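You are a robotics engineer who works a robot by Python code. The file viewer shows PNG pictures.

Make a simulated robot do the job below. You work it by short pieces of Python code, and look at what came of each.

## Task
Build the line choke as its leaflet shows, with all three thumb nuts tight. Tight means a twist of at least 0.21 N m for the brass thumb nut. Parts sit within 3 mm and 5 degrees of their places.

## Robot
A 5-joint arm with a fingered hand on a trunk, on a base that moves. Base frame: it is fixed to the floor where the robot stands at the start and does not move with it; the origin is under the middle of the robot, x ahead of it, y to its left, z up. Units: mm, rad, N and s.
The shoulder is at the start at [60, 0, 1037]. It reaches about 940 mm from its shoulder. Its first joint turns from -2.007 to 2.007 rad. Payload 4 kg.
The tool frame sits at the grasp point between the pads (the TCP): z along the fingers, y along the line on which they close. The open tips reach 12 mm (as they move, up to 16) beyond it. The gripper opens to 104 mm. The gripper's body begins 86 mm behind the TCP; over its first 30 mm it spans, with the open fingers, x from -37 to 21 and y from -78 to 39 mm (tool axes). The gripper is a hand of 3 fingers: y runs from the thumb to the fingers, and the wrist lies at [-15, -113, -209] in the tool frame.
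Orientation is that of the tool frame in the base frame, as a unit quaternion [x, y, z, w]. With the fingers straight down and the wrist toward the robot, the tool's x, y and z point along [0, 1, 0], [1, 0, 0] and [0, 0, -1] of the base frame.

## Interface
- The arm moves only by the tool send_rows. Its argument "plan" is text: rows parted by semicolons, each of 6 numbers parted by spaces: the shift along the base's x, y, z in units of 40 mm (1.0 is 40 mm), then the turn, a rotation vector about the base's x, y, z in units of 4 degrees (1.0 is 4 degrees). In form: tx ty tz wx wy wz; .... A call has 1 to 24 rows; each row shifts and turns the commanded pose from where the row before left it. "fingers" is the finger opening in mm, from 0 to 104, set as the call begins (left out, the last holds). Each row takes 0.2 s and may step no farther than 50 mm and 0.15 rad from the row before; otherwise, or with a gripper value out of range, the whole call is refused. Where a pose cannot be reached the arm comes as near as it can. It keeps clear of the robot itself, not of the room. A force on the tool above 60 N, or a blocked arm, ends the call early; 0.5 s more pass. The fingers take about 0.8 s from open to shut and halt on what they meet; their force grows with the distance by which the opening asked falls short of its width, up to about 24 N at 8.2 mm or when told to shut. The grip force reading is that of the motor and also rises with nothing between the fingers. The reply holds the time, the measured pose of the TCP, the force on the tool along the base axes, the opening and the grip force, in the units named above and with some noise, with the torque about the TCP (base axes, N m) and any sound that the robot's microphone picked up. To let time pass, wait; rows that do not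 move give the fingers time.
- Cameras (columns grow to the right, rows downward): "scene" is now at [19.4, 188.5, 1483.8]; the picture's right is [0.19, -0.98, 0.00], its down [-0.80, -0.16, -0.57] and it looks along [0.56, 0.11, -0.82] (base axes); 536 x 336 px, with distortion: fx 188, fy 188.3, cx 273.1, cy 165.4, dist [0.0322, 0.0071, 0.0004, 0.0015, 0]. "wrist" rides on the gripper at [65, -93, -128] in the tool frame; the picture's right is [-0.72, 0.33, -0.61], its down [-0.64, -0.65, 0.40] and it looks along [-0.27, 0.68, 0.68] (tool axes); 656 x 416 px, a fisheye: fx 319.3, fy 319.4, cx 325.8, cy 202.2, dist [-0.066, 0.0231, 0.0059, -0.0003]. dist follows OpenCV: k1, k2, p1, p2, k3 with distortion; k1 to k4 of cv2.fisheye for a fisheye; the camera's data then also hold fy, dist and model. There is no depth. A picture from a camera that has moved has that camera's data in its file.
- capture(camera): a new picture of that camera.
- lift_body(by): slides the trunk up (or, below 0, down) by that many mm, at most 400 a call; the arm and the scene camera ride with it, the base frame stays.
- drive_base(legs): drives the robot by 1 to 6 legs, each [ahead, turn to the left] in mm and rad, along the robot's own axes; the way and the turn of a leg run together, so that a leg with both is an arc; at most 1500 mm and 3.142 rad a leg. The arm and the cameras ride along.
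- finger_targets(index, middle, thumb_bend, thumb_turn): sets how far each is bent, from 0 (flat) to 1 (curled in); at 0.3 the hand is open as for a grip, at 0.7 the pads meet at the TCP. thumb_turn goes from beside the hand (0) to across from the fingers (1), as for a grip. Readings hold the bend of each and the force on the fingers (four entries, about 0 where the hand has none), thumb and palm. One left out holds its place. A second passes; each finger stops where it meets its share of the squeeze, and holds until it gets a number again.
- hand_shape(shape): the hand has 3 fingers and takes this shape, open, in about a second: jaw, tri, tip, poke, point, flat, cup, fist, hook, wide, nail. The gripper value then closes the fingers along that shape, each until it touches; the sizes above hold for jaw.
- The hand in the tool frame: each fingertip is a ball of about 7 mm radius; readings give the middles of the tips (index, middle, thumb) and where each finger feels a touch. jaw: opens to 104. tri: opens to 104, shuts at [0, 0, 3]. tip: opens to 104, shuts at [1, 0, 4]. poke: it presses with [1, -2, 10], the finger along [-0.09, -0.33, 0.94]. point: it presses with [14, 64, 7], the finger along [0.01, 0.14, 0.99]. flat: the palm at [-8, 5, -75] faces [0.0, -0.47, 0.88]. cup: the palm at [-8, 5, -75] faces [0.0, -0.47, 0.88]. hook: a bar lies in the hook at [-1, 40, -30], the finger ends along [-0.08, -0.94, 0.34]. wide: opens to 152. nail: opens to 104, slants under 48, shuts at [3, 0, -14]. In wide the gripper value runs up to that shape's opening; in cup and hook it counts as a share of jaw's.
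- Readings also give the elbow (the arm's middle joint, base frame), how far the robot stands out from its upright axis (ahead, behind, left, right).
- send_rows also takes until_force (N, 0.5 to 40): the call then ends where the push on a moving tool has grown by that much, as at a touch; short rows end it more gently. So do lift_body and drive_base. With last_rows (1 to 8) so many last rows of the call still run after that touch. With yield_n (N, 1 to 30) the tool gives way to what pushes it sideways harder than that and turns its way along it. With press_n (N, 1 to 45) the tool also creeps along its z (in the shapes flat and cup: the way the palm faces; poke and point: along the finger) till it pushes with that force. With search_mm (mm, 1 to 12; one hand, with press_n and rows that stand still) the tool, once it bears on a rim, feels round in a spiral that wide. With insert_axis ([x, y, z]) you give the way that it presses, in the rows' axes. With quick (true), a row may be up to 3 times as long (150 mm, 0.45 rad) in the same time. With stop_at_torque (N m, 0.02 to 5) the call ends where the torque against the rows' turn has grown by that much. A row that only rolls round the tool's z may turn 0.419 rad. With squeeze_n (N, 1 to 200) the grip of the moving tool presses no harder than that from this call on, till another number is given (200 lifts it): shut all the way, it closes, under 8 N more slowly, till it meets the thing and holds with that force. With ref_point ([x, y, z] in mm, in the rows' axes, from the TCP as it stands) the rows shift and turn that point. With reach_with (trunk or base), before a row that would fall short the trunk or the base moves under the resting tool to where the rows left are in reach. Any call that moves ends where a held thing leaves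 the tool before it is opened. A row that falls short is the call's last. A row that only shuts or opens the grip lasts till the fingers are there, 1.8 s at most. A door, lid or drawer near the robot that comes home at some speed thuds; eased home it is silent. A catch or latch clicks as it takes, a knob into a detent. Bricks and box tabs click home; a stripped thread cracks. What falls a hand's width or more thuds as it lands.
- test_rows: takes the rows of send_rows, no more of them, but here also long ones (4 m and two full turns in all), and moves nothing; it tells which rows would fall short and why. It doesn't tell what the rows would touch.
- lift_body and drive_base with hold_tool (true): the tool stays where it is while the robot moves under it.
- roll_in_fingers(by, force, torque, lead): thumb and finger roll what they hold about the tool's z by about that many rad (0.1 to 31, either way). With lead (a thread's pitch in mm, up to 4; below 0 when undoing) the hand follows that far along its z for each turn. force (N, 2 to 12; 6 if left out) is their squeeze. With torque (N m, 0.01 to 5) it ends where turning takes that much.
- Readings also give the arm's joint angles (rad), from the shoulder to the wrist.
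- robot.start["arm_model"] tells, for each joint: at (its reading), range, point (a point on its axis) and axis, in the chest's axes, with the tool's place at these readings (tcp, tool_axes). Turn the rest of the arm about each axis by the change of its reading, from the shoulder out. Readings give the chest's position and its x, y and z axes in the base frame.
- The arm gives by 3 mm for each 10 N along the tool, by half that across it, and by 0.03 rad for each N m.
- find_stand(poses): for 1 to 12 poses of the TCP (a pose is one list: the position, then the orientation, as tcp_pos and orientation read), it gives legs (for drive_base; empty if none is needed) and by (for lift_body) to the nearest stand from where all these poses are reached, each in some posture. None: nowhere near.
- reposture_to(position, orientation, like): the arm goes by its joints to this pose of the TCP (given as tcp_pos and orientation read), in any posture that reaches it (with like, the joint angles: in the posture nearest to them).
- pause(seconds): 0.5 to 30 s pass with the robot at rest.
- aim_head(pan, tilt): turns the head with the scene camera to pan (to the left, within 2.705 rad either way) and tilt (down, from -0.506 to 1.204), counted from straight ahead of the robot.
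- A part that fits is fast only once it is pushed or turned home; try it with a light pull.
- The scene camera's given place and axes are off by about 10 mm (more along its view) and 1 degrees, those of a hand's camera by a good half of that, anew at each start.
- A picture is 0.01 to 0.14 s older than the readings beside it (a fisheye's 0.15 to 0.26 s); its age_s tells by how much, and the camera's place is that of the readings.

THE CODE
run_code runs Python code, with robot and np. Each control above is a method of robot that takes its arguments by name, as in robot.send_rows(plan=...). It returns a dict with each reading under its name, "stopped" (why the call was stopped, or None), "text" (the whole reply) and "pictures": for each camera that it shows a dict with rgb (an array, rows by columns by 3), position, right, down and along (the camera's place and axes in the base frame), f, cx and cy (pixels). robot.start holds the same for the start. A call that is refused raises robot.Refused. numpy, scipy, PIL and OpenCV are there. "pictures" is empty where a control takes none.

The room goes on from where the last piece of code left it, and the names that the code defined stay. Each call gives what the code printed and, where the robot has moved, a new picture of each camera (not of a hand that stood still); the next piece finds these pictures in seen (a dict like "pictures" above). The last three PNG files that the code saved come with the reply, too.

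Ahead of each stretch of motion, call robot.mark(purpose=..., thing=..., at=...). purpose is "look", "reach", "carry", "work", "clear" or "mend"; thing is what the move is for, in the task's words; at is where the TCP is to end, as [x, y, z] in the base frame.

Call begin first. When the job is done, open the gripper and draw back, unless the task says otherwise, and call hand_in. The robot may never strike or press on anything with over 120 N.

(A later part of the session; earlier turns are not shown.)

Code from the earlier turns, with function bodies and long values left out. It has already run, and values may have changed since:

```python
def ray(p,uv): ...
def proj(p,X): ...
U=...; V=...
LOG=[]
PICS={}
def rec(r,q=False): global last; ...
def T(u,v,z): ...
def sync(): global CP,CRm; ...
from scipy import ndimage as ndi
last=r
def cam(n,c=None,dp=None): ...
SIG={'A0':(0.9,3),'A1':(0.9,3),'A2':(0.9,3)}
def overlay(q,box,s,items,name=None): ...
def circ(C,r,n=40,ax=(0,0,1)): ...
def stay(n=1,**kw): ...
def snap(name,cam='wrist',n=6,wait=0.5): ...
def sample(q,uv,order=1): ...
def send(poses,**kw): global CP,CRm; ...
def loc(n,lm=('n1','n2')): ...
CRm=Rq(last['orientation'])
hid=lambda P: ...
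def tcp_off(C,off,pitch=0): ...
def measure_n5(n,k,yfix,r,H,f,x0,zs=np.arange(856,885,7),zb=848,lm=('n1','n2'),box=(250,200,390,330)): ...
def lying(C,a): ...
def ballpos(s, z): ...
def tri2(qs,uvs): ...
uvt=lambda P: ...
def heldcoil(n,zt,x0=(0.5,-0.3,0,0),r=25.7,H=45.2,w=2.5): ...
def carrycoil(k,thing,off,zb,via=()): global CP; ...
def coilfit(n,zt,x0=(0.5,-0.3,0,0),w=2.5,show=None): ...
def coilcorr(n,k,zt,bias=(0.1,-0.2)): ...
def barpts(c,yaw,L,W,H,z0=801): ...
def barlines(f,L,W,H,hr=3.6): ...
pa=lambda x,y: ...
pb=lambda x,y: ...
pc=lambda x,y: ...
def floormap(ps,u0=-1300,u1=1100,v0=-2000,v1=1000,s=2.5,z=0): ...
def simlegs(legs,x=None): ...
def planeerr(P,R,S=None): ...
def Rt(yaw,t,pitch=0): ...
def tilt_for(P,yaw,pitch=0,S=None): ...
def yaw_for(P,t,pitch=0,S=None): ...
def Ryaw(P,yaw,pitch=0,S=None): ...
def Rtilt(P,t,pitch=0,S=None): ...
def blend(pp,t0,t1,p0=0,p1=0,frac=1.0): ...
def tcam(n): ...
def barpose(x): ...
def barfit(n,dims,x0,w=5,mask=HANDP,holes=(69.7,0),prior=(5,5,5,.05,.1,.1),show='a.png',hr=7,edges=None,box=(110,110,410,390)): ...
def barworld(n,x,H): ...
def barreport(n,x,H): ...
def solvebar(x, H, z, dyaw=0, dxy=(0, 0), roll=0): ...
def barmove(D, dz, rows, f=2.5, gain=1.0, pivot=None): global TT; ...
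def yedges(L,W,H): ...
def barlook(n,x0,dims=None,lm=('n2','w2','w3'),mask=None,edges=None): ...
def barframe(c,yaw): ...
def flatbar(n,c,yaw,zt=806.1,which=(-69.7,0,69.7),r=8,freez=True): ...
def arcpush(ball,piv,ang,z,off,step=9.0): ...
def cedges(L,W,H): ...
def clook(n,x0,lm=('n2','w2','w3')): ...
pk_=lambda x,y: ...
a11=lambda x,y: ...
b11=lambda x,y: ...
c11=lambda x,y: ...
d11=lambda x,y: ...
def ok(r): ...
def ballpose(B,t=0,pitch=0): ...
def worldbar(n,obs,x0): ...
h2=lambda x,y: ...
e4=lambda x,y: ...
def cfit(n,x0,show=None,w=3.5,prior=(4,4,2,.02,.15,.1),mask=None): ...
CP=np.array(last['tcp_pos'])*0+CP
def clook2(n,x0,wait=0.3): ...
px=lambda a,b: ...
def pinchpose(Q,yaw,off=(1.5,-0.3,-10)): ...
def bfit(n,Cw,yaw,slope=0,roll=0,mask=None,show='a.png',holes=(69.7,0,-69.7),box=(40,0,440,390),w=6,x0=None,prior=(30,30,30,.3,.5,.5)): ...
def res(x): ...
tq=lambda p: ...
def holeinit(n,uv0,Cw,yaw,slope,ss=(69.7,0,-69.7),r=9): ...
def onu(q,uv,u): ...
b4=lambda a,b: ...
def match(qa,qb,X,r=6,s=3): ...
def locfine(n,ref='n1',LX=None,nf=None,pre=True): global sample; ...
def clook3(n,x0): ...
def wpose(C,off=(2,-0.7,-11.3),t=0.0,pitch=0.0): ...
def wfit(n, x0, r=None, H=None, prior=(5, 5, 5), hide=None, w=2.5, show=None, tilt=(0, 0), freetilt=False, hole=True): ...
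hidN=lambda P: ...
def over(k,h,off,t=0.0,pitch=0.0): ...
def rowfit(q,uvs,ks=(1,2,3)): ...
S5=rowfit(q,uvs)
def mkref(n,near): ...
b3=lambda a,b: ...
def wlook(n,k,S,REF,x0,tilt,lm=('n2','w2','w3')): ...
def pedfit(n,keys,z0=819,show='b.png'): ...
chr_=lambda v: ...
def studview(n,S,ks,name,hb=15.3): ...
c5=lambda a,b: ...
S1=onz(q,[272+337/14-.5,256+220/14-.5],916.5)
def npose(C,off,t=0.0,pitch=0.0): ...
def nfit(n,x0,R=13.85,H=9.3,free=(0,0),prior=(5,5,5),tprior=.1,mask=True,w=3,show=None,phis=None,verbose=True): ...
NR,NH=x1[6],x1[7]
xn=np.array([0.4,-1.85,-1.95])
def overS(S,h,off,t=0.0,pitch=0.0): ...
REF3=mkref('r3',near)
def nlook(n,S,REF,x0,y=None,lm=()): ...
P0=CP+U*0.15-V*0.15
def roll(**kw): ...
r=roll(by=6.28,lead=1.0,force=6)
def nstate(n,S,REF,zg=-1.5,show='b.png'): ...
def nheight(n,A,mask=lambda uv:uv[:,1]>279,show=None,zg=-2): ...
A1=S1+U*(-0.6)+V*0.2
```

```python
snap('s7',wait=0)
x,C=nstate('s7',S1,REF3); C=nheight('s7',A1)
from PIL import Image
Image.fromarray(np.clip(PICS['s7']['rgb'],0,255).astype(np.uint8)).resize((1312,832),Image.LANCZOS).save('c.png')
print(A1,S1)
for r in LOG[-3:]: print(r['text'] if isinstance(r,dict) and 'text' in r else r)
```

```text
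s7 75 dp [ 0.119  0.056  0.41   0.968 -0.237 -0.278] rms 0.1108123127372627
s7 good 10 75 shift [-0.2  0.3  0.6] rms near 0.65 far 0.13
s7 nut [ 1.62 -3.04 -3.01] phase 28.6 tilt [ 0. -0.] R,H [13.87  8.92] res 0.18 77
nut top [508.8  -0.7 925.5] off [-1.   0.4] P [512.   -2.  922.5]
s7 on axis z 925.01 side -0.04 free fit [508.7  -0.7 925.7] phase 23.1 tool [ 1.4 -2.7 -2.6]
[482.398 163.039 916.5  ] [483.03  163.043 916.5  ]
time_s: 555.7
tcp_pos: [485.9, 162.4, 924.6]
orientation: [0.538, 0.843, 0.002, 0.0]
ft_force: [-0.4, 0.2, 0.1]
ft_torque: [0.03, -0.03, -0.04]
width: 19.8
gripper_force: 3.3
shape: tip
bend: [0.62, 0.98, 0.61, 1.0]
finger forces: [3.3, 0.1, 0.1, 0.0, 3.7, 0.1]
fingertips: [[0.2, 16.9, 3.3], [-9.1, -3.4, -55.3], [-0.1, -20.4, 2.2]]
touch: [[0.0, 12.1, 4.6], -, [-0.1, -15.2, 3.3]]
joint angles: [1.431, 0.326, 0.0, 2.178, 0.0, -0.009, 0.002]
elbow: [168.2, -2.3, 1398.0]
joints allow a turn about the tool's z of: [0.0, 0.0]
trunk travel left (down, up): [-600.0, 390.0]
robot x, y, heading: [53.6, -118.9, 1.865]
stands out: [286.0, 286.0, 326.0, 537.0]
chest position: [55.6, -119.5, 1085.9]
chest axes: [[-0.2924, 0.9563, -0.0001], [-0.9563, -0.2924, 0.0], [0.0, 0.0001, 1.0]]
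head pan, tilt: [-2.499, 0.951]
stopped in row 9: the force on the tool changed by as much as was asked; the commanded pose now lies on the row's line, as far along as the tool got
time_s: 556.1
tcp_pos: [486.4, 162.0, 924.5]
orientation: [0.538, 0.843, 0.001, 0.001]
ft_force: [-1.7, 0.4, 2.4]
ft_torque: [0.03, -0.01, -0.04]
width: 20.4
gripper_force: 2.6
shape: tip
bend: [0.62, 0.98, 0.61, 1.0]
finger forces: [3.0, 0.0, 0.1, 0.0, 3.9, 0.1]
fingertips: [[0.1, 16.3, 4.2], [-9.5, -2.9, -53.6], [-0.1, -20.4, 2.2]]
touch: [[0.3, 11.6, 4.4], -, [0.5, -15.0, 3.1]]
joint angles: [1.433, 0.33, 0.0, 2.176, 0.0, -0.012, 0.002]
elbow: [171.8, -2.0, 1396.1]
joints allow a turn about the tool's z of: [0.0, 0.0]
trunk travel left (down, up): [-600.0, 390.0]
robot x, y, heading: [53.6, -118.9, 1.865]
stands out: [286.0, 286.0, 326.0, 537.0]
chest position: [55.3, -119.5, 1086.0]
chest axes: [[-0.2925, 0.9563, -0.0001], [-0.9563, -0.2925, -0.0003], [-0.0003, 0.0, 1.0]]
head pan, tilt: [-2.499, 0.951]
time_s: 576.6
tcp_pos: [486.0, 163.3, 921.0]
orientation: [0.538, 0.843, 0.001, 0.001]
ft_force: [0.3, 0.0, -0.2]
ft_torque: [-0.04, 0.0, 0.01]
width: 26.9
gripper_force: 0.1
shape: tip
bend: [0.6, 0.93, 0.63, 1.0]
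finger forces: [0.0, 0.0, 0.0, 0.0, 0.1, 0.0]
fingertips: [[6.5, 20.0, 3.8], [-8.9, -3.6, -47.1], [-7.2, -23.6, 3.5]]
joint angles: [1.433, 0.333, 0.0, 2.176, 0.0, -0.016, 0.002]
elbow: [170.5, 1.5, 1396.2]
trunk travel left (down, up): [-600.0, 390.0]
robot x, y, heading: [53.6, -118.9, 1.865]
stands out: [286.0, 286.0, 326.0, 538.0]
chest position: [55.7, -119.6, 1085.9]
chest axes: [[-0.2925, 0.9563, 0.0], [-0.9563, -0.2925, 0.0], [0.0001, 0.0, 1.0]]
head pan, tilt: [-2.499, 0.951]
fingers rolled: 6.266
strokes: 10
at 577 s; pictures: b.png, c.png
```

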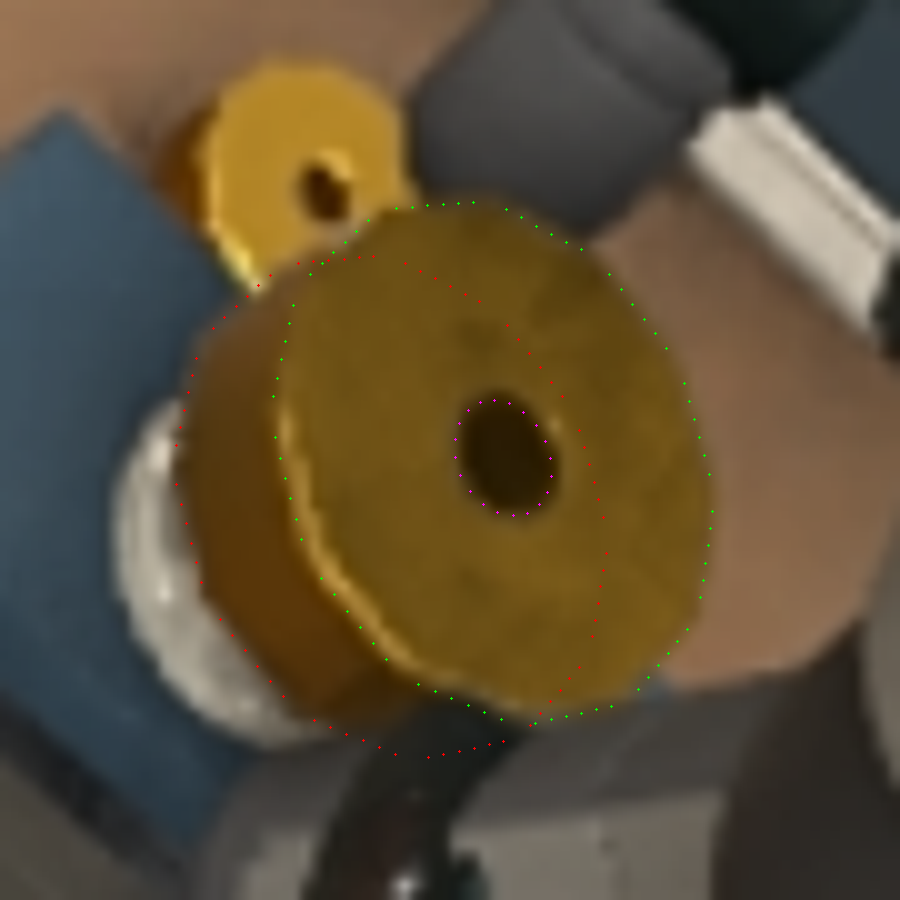

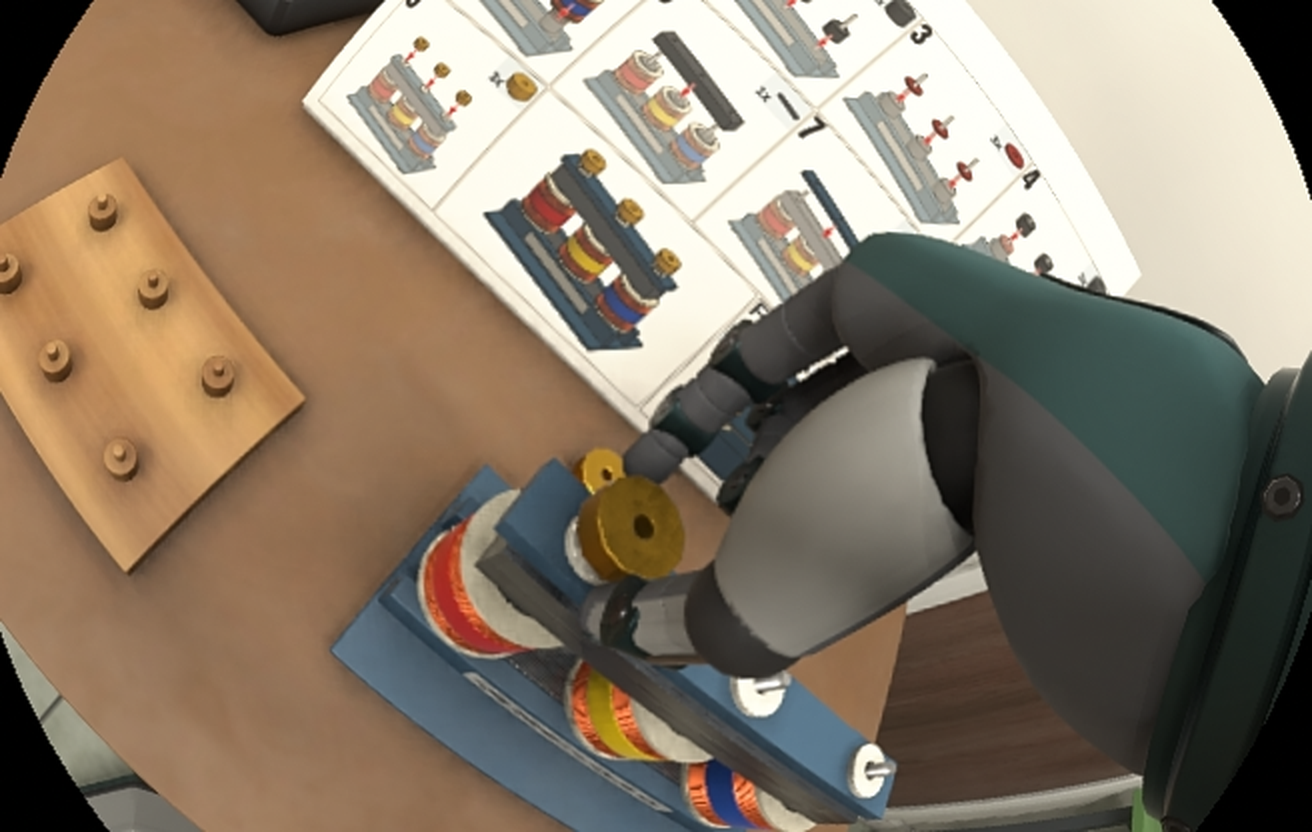

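```python
P=CP+CRm@np.array([1.3,-1.0,0])+[0,0,1.3]
R=Rtilt(P,0,0)
robot.mark(purpose='work',thing='brass thumb nut',at=(P-[0,0,3]).tolist())
ok(send([(P,R)]))
print(last['tcp_pos'])
r=roll(by=18.8,lead=1.0,force=6)
print(r['text'])
snap('s8',wait=0); x,C=nstate('s8',S1,REF3); C=nheight('s8',A1)
```

```text
t 577.2 stop None tcp [484.1, 163.9, 923.3] z [ 0.002  0.003 -1.   ] F [-0.3, 0.4, -0.4] T [0.01, -0.05, -0.05] w 29.5 gf 0.1 [0.0, 0.0, 0.1, 0.1, 0.0, 0.1]
    ["joints allow a turn about the tool's z of: [0.0, 0.0]"]
[484.1, 163.9, 923.3]
t 624.6 stop the wrist has no room to roll tcp [483.1, 164.1, 921.6] z [ 0.     0.004 -1.   ] F [-1.4, -0.4, 0.7] T [-0.01, -0.01, 0.0] w 20.4 gf 9.3 [8.3, 0.0, 0.0, 0.0, 9.1, 0.0]
    ['mean force: [-0.28, -0.66, 0.07]', 'touch: [[0.3, 13.2, 3.7], -, [-0.2, -13.5, 3.3]]', 'fingers rolled: 14.242', 'strokes: 20']
[[0.3, 13.2, 3.7], None, [-0.2, -13.5, 3.3]] [[1.1, 18.0, 4.3], [-8.3, -2.7, -58.8], [0.0, -18.9, 2.7]]
time_s: 624.6
tcp_pos: [483.1, 164.1, 921.6]
orientation: [0.538, 0.843, 0.002, -0.001]
ft_force: [-1.4, -0.4, 0.7]
mean force: [-0.28, -0.66, 0.07]
ft_torque: [-0.01, -0.01, 0.0]
width: 20.4
gripper_force: 9.3
shape: tip
bend: [0.61, 1.0, 0.62, 1.0]
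finger forces: [8.3, 0.0, 0.0, 0.0, 9.1, 0.0]
fingertips: [[1.1, 18.0, 4.3], [-8.3, -2.7, -58.8], [0.0, -18.9, 2.7]]
touch: [[0.3, 13.2, 3.7], -, [-0.2, -13.5, 3.3]]
joint angles: [1.428, 0.335, 0.0, 2.183, 0.0, -0.023, 0.005]
elbow: [170.3, 0.2, 1392.9]
trunk travel left (down, up): [-600.0, 390.0]
robot x, y, heading: [53.6, -118.9, 1.865]
stands out: [286.0, 286.0, 326.0, 536.0]
chest position: [55.6, -119.7, 1085.9]
chest axes: [[-0.2924, 0.9563, 0.0001], [-0.9563, -0.2924, 0.0], [0.0, -0.0001, 1.0]]
head pan, tilt: [-2.499, 0.951]
fingers rolled: 14.242
strokes: 20
stopped: the wrist has no room to roll
s8 74 dp [ 0.01  -0.07  -0.077 -0.819 -0.206  0.55 ] rms 0.10367938693801694
s8 good 9 75 shift [-0.1  0.1  0.4] rms near 1.05 far 0.14
s8 nut [-0.84 -0.94 -0.67] phase 22.5 tilt [0. 0.] R,H [13.87  8.92] res 0.15 75
nut top [509.7  -1.2 921.6] off [-0.1 -0. ] P [510.5  -0.2 921. ]
s8 on axis z 922.21 side 0.02 free fit [509.3  -0.9 922.2] phase 16.4 tool [-0.5 -1.4 -1.2]
at 625 s; pictures: scene, wrist, b.png
```

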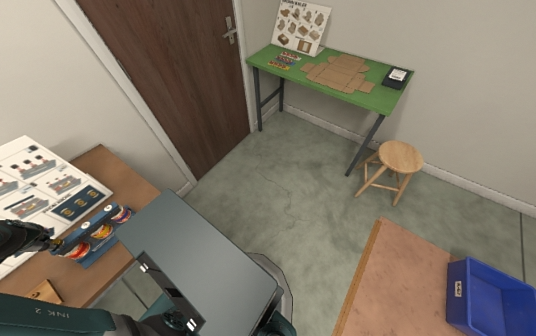

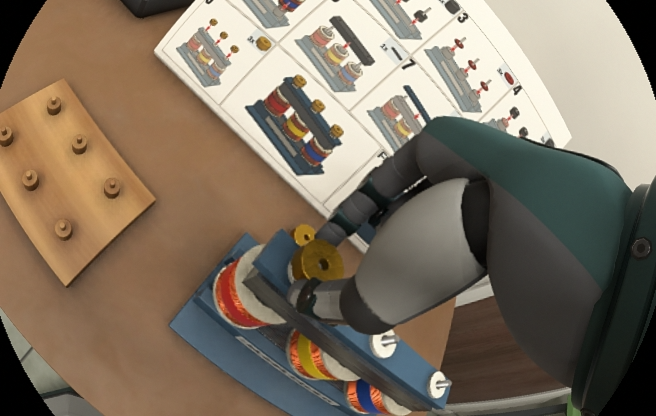

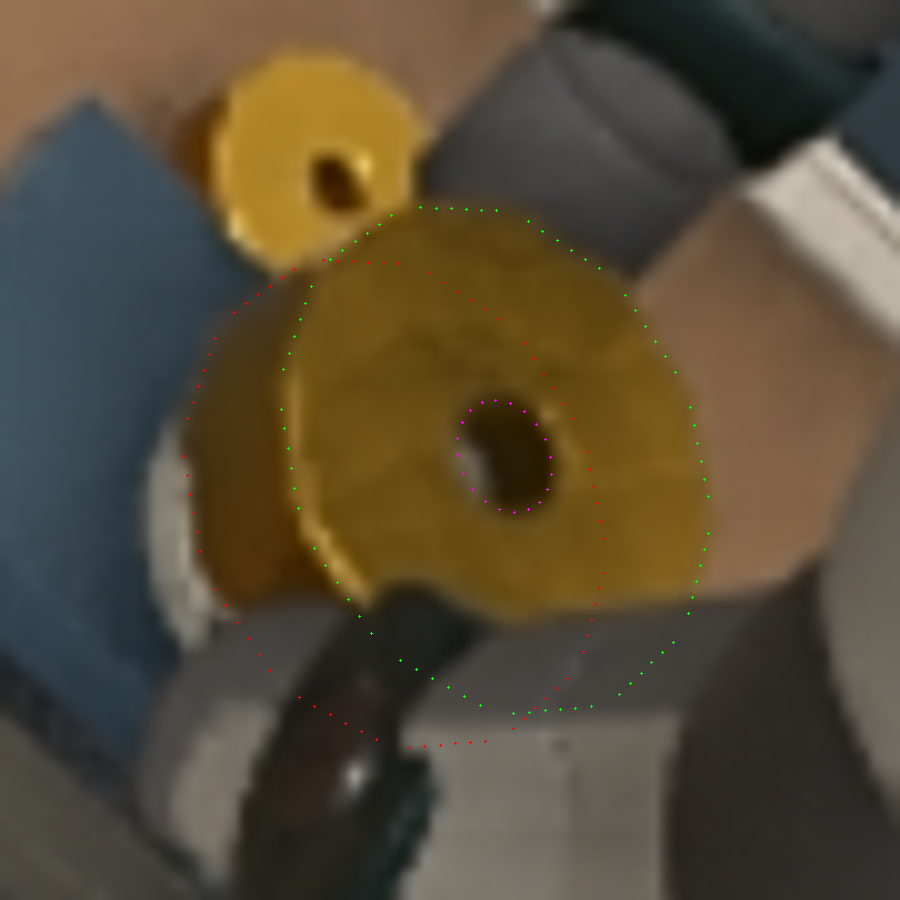

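```python
r=roll(by=3.0,lead=1.2,force=12,torque=0.25)
print(r['text'])
snap('s9',wait=0); x,C=nstate('s9',S1,REF3); C=nheight('s9',A1)
```

```text
t 635.3 stop the wrist has no room to roll tcp [483.4, 164.4, 921.8] z [ 0.001  0.002 -1.   ] F [0.9, 0.7, -0.7] T [-0.02, 0.01, 0.03] w 19.1 gf 8.9 [9.9, 0.0, 0.2, 0.1, 8.9, 0.0]
    ['mean force: [0.67, 0.35, 0.11]', 'touch: [[-0.3, 12.9, 4.6], -, [0.0, -14.2, 3.0]]', 'fingers rolled: 1.047', 'strokes: 2']
[[-0.3, 12.9, 4.6], None, [0.0, -14.2, 3.0]] [[-0.3, 17.1, 4.0], [-9.0, -2.2, -58.9], [-0.3, -20.6, 2.8]]
time_s: 635.3
tcp_pos: [483.4, 164.4, 921.8]
orientation: [0.537, 0.844, 0.001, 0.0]
ft_force: [0.9, 0.7, -0.7]
mean force: [0.67, 0.35, 0.11]
ft_torque: [-0.02, 0.01, 0.03]
width: 19.1
gripper_force: 8.9
shape: tip
bend: [0.61, 1.0, 0.62, 1.0]
finger forces: [9.9, 0.0, 0.2, 0.1, 8.9, 0.0]
fingertips: [[-0.3, 17.1, 4.0], [-9.0, -2.2, -58.9], [-0.3, -20.6, 2.8]]
touch: [[-0.3, 12.9, 4.6], -, [0.0, -14.2, 3.0]]
joint angles: [1.428, 0.335, 0.0, 2.18, 0.0, -0.019, 0.002]
elbow: [170.3, 0.2, 1392.9]
trunk travel left (down, up): [-600.0, 390.0]
robot x, y, heading: [53.6, -118.9, 1.865]
stands out: [286.0, 286.0, 326.0, 536.0]
chest position: [55.7, -119.5, 1085.9]
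chest axes: [[-0.2924, 0.9563, 0.0], [-0.9563, -0.2924, 0.0001], [0.0001, 0.0, 1.0]]
head pan, tilt: [-2.499, 0.951]
fingers rolled: 1.047
strokes: 2
stopped: the wrist has no room to roll
s9 75 dp [-0.093 -0.024 -0.168 -0.276  0.046  0.231] rms 0.09589700163611467
s9 good 9 75 shift [-0.1  0.   0.4] rms near 1.21 far 0.12
s9 nut [-0.75 -1.71 -0.89] phase 13.1 tilt [ 0. -0.] R,H [13.87  8.92] res 0.26 69
nut top [509.3  -0.9 922. ] off [-0.5  0.2] P [510.9   0.  921.1]
s9 on axis z 922.13 side 0.01 free fit [509.1  -0.8 922.3] phase 8.2 tool [-0.7 -1.8 -1. ]
at 635 s; pictures: scene, wrist, b.png
```

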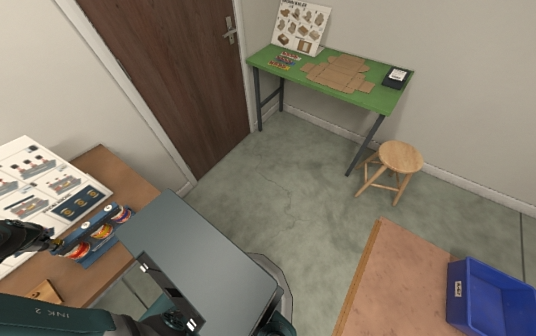

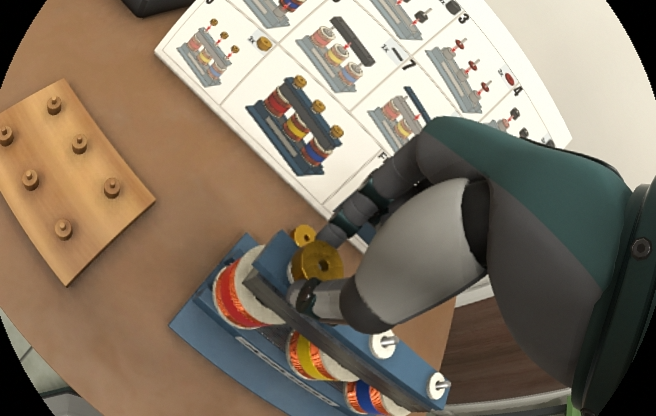

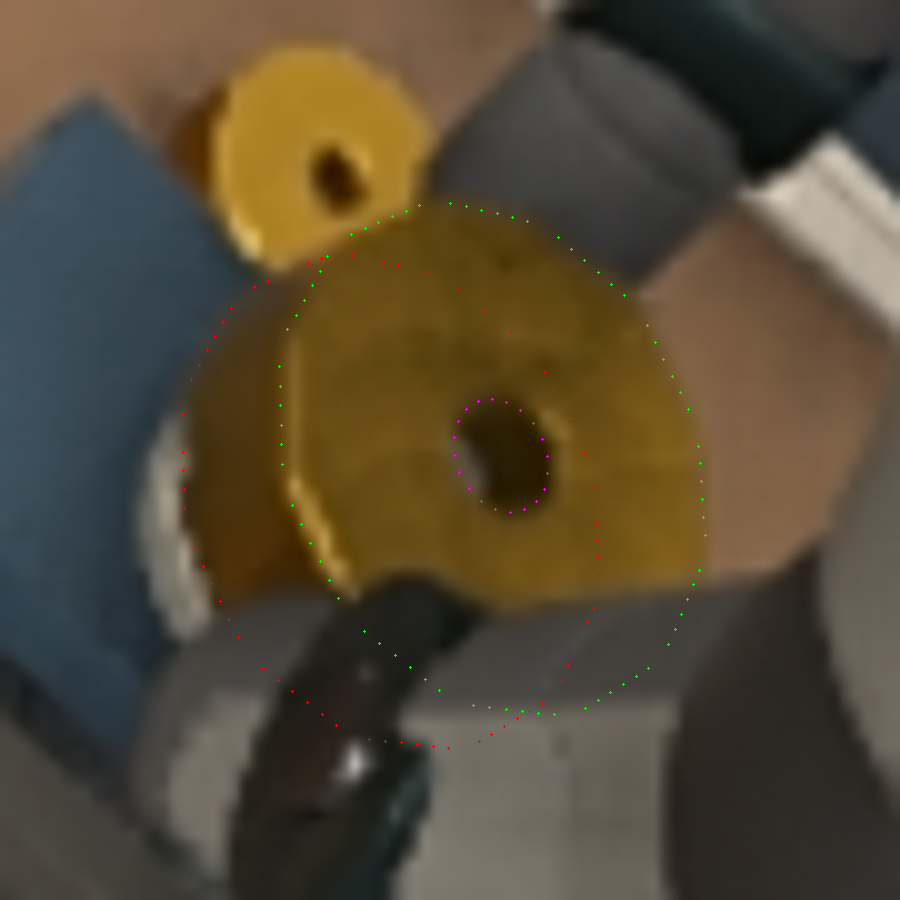

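```python
r=robot.capture(camera='wrist'); print(r.keys()); print(r['text'])
r=robot.capture(camera='wrist'); print(r['text'])
print(robot.start['arm_model'])
```

```text
dict_keys(['stopped', 'text', 'taken', 'pictures'])
taken
taken
{'at': [0.60912, 0.40876, 0.0, 1.56539, 0.0, 0.52168, -0.0075], 'range': [[-1.95477, 1.95477], [-0.31416, 2.70526], [0.0, 0.0], [0.03491, 2.56563], [0.0, 0.0], [-2.00713, 2.00713], [-3.00197, 3.00197]], 'point': [[60.0, 0.0, -99.9], [60.0, 0.0, 0.1], [93.2, -23.1, 93.5], [198.7, -96.8, 296.6], [296.3, -164.9, 286.4], [478.2, -291.8, 191.8], [512.8, -315.9, 135.9]], 'axis': [[0.0, 0.0, -1.0], [0.5722, 0.8201, 0.0], [0.0, 0.0, 0.0], [0.5722, 0.8201, 0.0], [0.0, 0.0, 0.0], [0.5722, 0.8201, 0.0], [0.4935, -0.3443, -0.7987]], 'slides': [False, False, False, False, False, False, False], 'tcp': [579.7, -344.5, -17.5], 'tool_axes': [[0.5672, 0.8235, -0.0045], [0.8235, -0.5673, -0.0001], [-0.0026, -0.0037, -1.0]]}
at 635 s; pictures: none, as the robot has not moved
```

```python
TT=np.array([l['ft_torque'] for l in LOG if 'ft_torque' in l and l.get('gripper_force',1)<0.3 and np.linalg.norm(l['ft_force'])<1.0])
print(len(TT),TT.mean(0),TT.std(0))
def pyaw(R): return np.degrees(np.arctan2(R[1,1],R[0,1]))
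OFFN=np.array([-0.4,-1.8,3.5])
Cn=CP+CRm@OFFN
for t in (-12,-6,0,6,12):
    P,R=npose(Cn,OFFN,np.radians(t)); print(t,np.round(P,1),'pinch line yaw %.1f'%pyaw(R),'y z',R[2,1].round(3))
# texture rotation of the nut top between two pictures
def nuttex(n,C,r0=4.5,r1=12.5):
    q=cam(n); rr=np.linspace(r0,r1,24); th=np.radians(np.arange(0,360,1.0))
    X=C+np.stack([rr[:,None]*np.cos(th),rr[:,None]*np.sin(th),0*rr[:,None]*th],-1)
    uv=proj(q,X.reshape(-1,3)).reshape(len(rr),len(th),2); v=sample(q,uv,3)
    m=(v[...,0]>1.8*v[...,2])&(v[...,0]>70)
    m=ndi.binary_erosion(m,np.ones((3,9)),border_value=1)
    g=np.log(v[...,0]+v[...,1]+1); w=m.astype(float)
    lo=ndi.gaussian_filter(g*w,(8,25),mode=('nearest','wrap'))/np.maximum(ndi.gaussian_filter(w,(8,25),mode=('nearest','wrap')),1e-3)
    return (g-lo)*w,w
def ntop(n,S):
    q=cam(n); c=q['R'].T@(np.r_[S[:2],q['P'][2]+1.5]-q['P'])
    x,N=nfit(n,c,NR,NH,prior=(3,3,3),tprior=.002,mask=lambda uv:uv[:,1]>279,w=4,verbose=False); return q['P']+q['R']@x[:3]
def nturn(a,b,S):
    A,wa=nuttex(a,ntop(a,S)); B,wb=nuttex(b,ntop(b,S)); cs=[]
    for s in range(-180,180):
        Bs=np.roll(B,s,1); w=wa*np.roll(wb,s,1); cs.append((A*Bs*w).sum()/np.sqrt((A*A*w).sum()*(Bs*Bs*w).sum()+1e-12))
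    cs=np.array(cs); j=np.argsort(-cs); pk=[i for i in j if cs[i]>=cs[i-1] and cs[i]>=cs[(i+1)%360]][:3]
    print(a,b,'clockwise by',[(i-180,round(cs[i],2)) for i in pk]); return A,B
A,B=nturn('s8','s9',S1); nturn('s7','s8',S1); nturn('s6','s7',S1)
Image.fromarray(np.clip(128+np.vstack([A,B])*1500,0,255).astype(np.uint8)).resize((1080,288)).save('a.png')
```

```text
97 [ 0.001 -0.002 -0.001] [0.02  0.021 0.021]
-12 [482.5 165.3 921.6] pinch line yaw 42.3 y z 0.0
-6 [483.  164.9 921.7] pinch line yaw 33.9 y z 0.0
0 [483.4 164.4 921.8] pinch line yaw 25.2 y z 0.0
6 [483.7 163.8 921.8] pinch line yaw 16.6 y z 0.0
12 [483.8 163.2 921.8] pinch line yaw 8.4 y z 0.0
s8 s9 clockwise by [(np.int64(-1), np.float64(0.8)), (np.int64(127), np.float64(0.08)), (np.int64(118), np.float64(0.08))]
s7 s8 clockwise by [(np.int64(-1), np.float64(0.56)), (np.int64(32), np.float64(0.19)), (np.int64(142), np.float64(0.06))]
s6 s7 clockwise by [(np.int64(0), np.float64(0.99)), (np.int64(-150), np.float64(0.1)), (np.int64(150), np.float64(0.09))]
at 635 s; pictures: a.png
```

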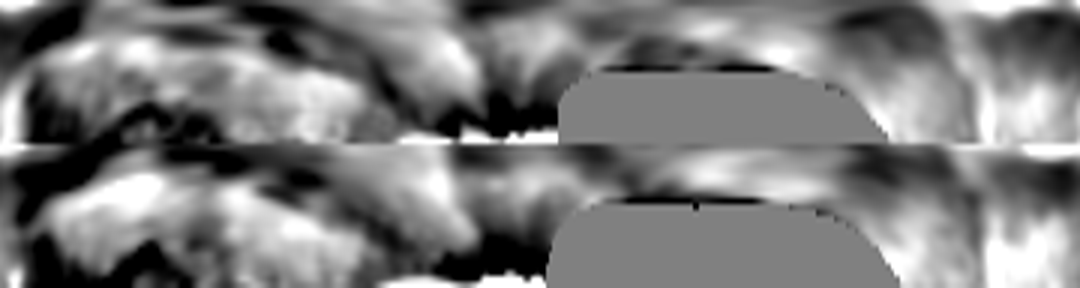

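```python
def tq(n=4):
    v=[last['ft_torque']]; f=[last['ft_force']]
    for i in range(n):
        r=robot.pause(seconds=0.5); rec(r,True); v.append(r['ft_torque']); f.append(r['ft_force'])
    v=np.array(v); print('Tz',v[:,2],'mean T',v.mean(0).round(3),'F',np.mean(f,0).round(1),'ff',last['finger forces'] if 'finger forces' in last else [last[k] for k in last if 'finger' in k and 'force' in k],'tips',last['fingertips'][0],last['fingertips'][2]); return v.mean(0)
print([k for k in last])
robot.mark(purpose='work',thing='brass thumb nut',at=CP.tolist())
r=stay(3,fingers=10,squeeze_n=20); print(r['fingertips'],r.get('touch'))
```

```text
['stopped', 'text', 'time_s', 'tcp_pos', 'orientation', 'ft_force', 'mean force', 'ft_torque', 'width', 'gripper_force', 'shape', 'bend', 'finger forces', 'fingertips', 'touch', 'joint angles', 'elbow', 'trunk travel left (down, up)', 'robot x, y, heading', 'stands out', 'chest position', 'chest axes', 'head pan, tilt', 'fingers rolled', 'strokes', 'pictures']
t 636.4 stop None tcp [480.6, 171.9, 919.7] z [-0.001 -0.002 -1.   ] F [-3.8, 21.7, 0.5] T [-0.02, 0.0, 0.09] w 15.6 gf 19.8 [17.7, 0.1, 0.0, 0.1, 8.2, 0.0]
    ['mean force: [-4.38, 6.29, 0.19]', 'touch: [[-1.6, 8.0, 1.8], -, [-2.1, -6.7, -0.3]]', "joints allow a turn about the tool's z of: [0.0, 0.0]"]
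[[1.1, 10.1, 2.2], [-9.8, -2.7, -58.7], [3.5, -8.8, 0.4]] [[-1.6, 8.0, 1.8], None, [-2.1, -6.7, -0.3]]
at 636 s; pictures: scene, wrist
```

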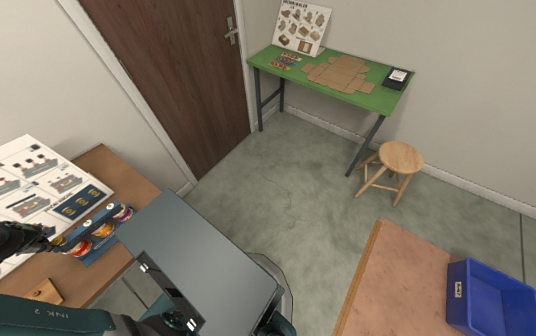

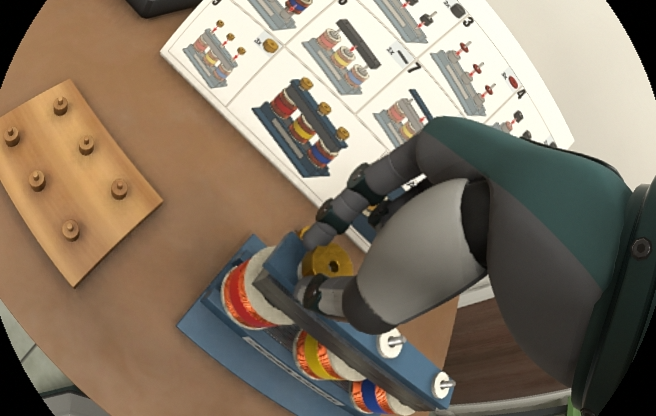

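```python
snap('s10',n=1,wait=0)
robot.mark(purpose='mend',thing='brass thumb nut',at=CP.tolist())
r=stay(4,fingers=36,squeeze_n=9); print(r['fingertips'],r.get('touch'))
snap('s11',wait=0)
Image.fromarray(PICS['s10']['rgb'][180:416,150:480]).resize((1320,944),Image.LANCZOS).save('a.png')
Image.fromarray(PICS['s11']['rgb'][180:416,150:480]).resize((1320,944),Image.LANCZOS).save('c.png')
x,C=nstate('s11',S1,REF3); C=nheight('s11',A1)
```

```text
t 639.0 stop None tcp [484.6, 169.0, 920.3] z [-0.002  0.004 -1.   ] F [1.3, -0.1, 0.4] T [0.01, -0.03, -0.01] w 38.2 gf 0.1 [0.0, 0.0, 0.1, 0.1, 0.0, 0.1]
    ['mean force: [0.99, 2.81, 0.13]', "joints allow a turn about the tool's z of: [0.0, 0.0]"]
[[-0.7, 25.9, 3.3], [-8.2, -3.5, -47.1], [-0.6, -26.6, 3.4]] None
s11 71 dp [-0.054 -0.309 -0.196 -0.019  0.268 -0.342] rms 0.08040154340029139
s11 good 8 75 shift [-0.1 -0.   0. ] rms near 3.71 far 0.15
s11 nut [-4.39 -2.91  1.09] phase 7.8 tilt [-0.  0.] R,H [13.87  8.92] res 0.32 45
nut top [510.2  -1.1 919. ] off [0.4 0. ] P [512.6   3.6 920.1]
s11 on axis z 923.34 side -4.09 free fit [495.    3.4 939.4] phase 10.0 tool [-7.2 -6.5 -3.3]
at 639 s; pictures: scene, wrist, a.png, c.png, b.png
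```

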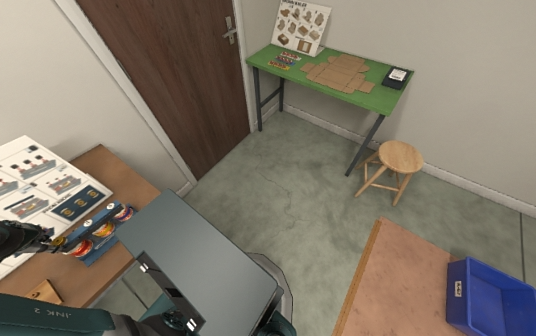

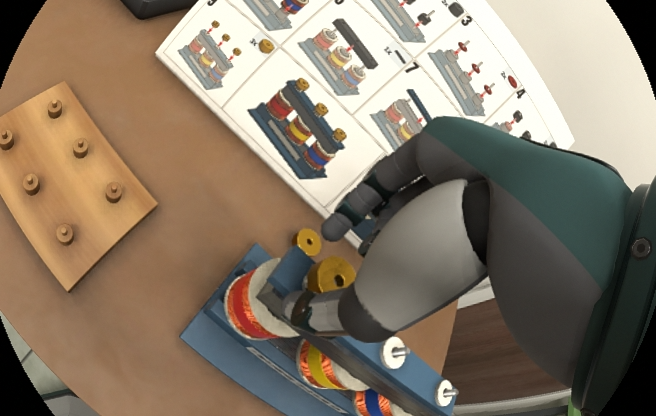

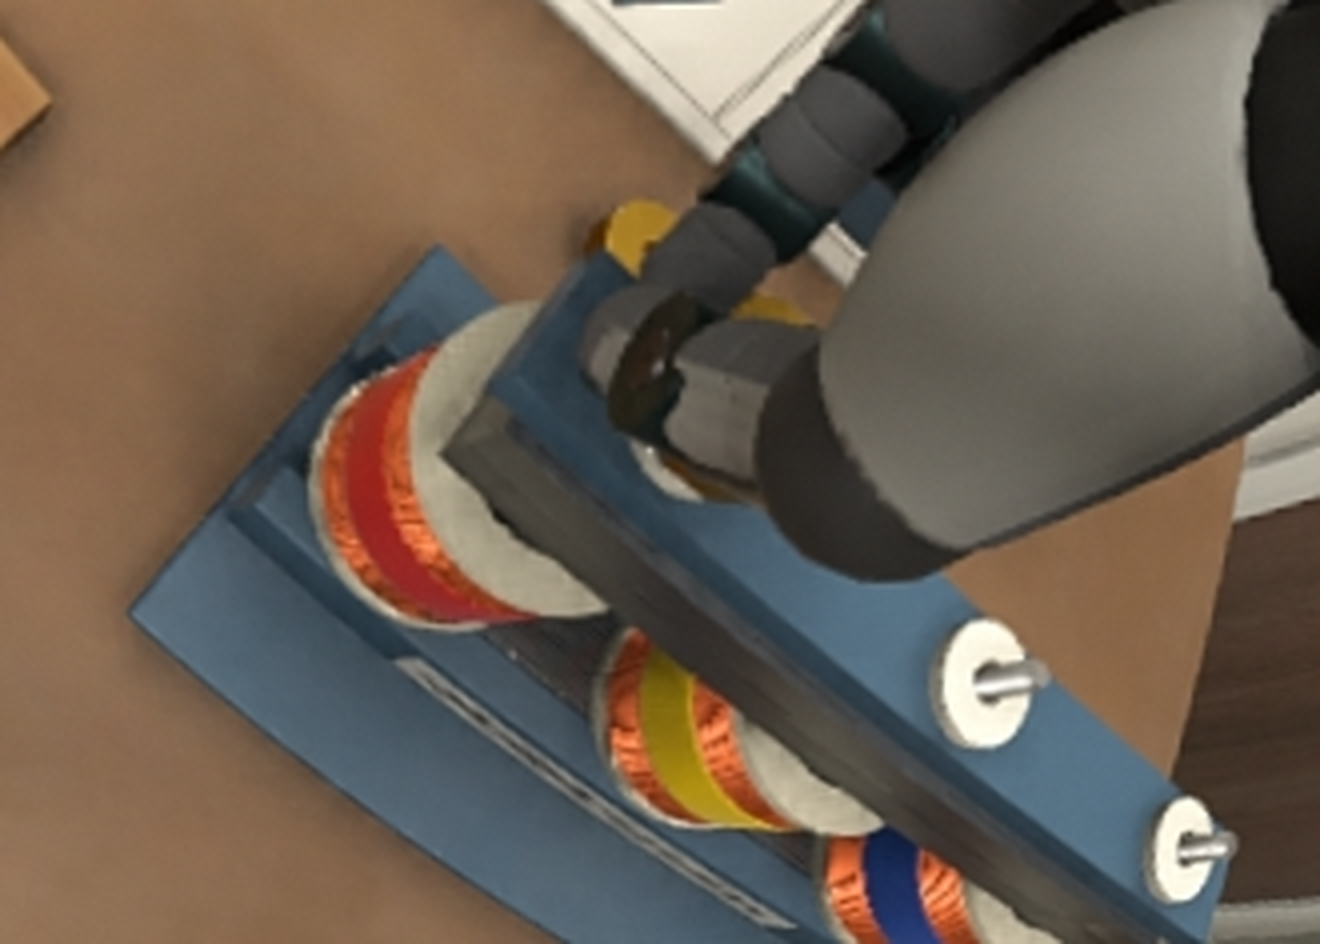

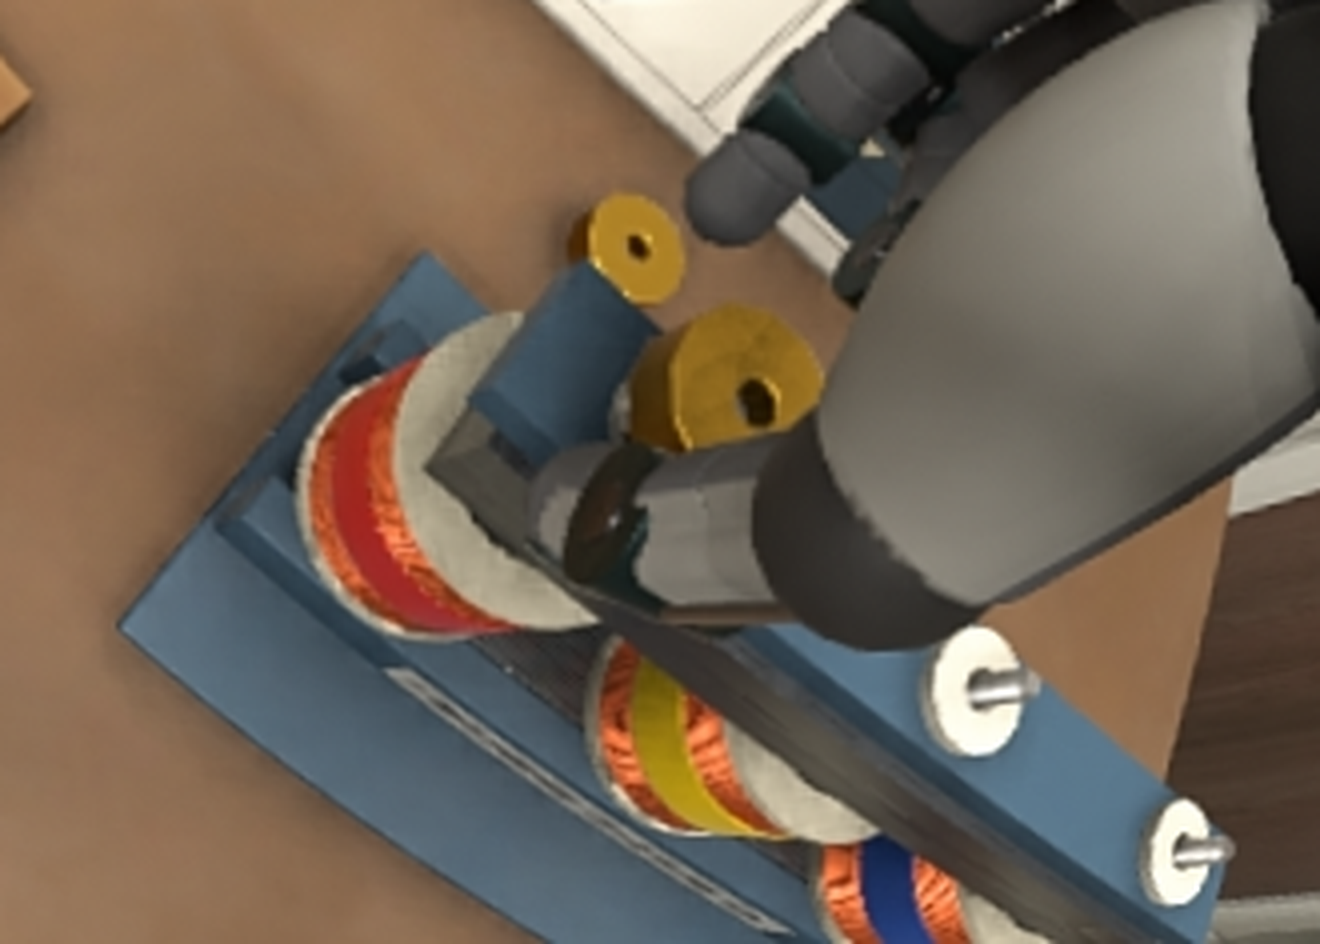

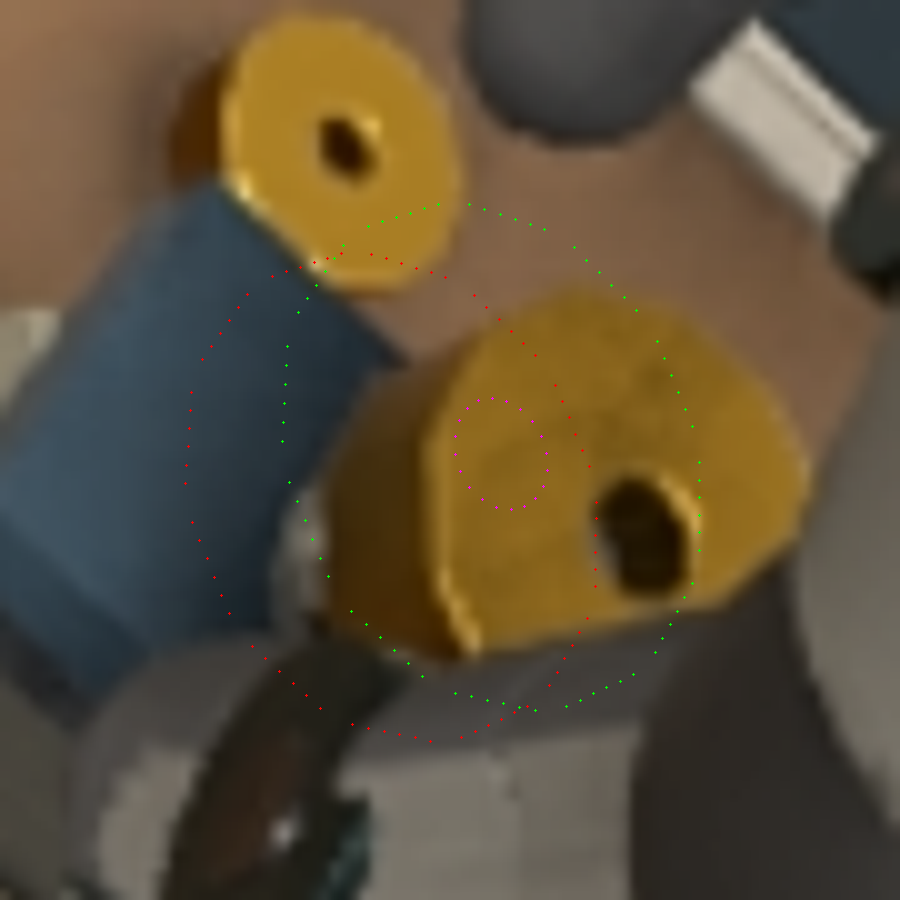

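```python
print(last['text'])
for n in ('s9','s11'):
    q=cam(n)
    curves=[(circ(S5[k],3,20),(255,0,0)) for k in (2,3)]+[(circ(S5[k]-[0,0,11.3],10.73,40),(255,0,0)) for k in (2,3)]
    curves+=[(np.array([T(u,v,806.5) for u,v in [(454.5,vv) for vv in np.linspace(28,-171,80)]+[(uu,28) for uu in np.linspace(454.5,563,50)]]),(255,255,0))]
    overlay(q,(150,200,480,416),4,curves,'a.png' if n=='s9' else 'b.png')
```

```text
time_s: 639.0
tcp_pos: [484.6, 169.0, 920.3]
orientation: [0.536, 0.844, 0.001, -0.002]
ft_force: [1.3, -0.1, 0.4]
mean force: [0.99, 2.81, 0.13]
ft_torque: [0.01, -0.03, -0.01]
width: 38.2
gripper_force: 0.1
shape: tip
bend: [0.55, 0.93, 0.56, 1.0]
finger forces: [0.0, 0.0, 0.1, 0.1, 0.0, 0.1]
fingertips: [[-0.7, 25.9, 3.3], [-8.2, -3.5, -47.1], [-0.6, -26.6, 3.4]]
joint angles: [1.421, 0.342, 0.0, 2.173, 0.0, -0.019, 0.007]
elbow: [172.5, 2.0, 1393.7]
joints allow a turn about the tool's z of: [0.0, 0.0]
trunk travel left (down, up): [-600.0, 390.0]
robot x, y, heading: [53.6, -118.9, 1.865]
stands out: [286.0, 286.0, 326.0, 542.0]
chest position: [57.6, -118.6, 1087.4]
chest axes: [[-0.2924, 0.9563, 0.0], [-0.9563, -0.2924, 0.0], [0.0, 0.0, 1.0]]
head pan, tilt: [-2.499, 0.951]
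at 639 s; pictures: a.png, b.png
```

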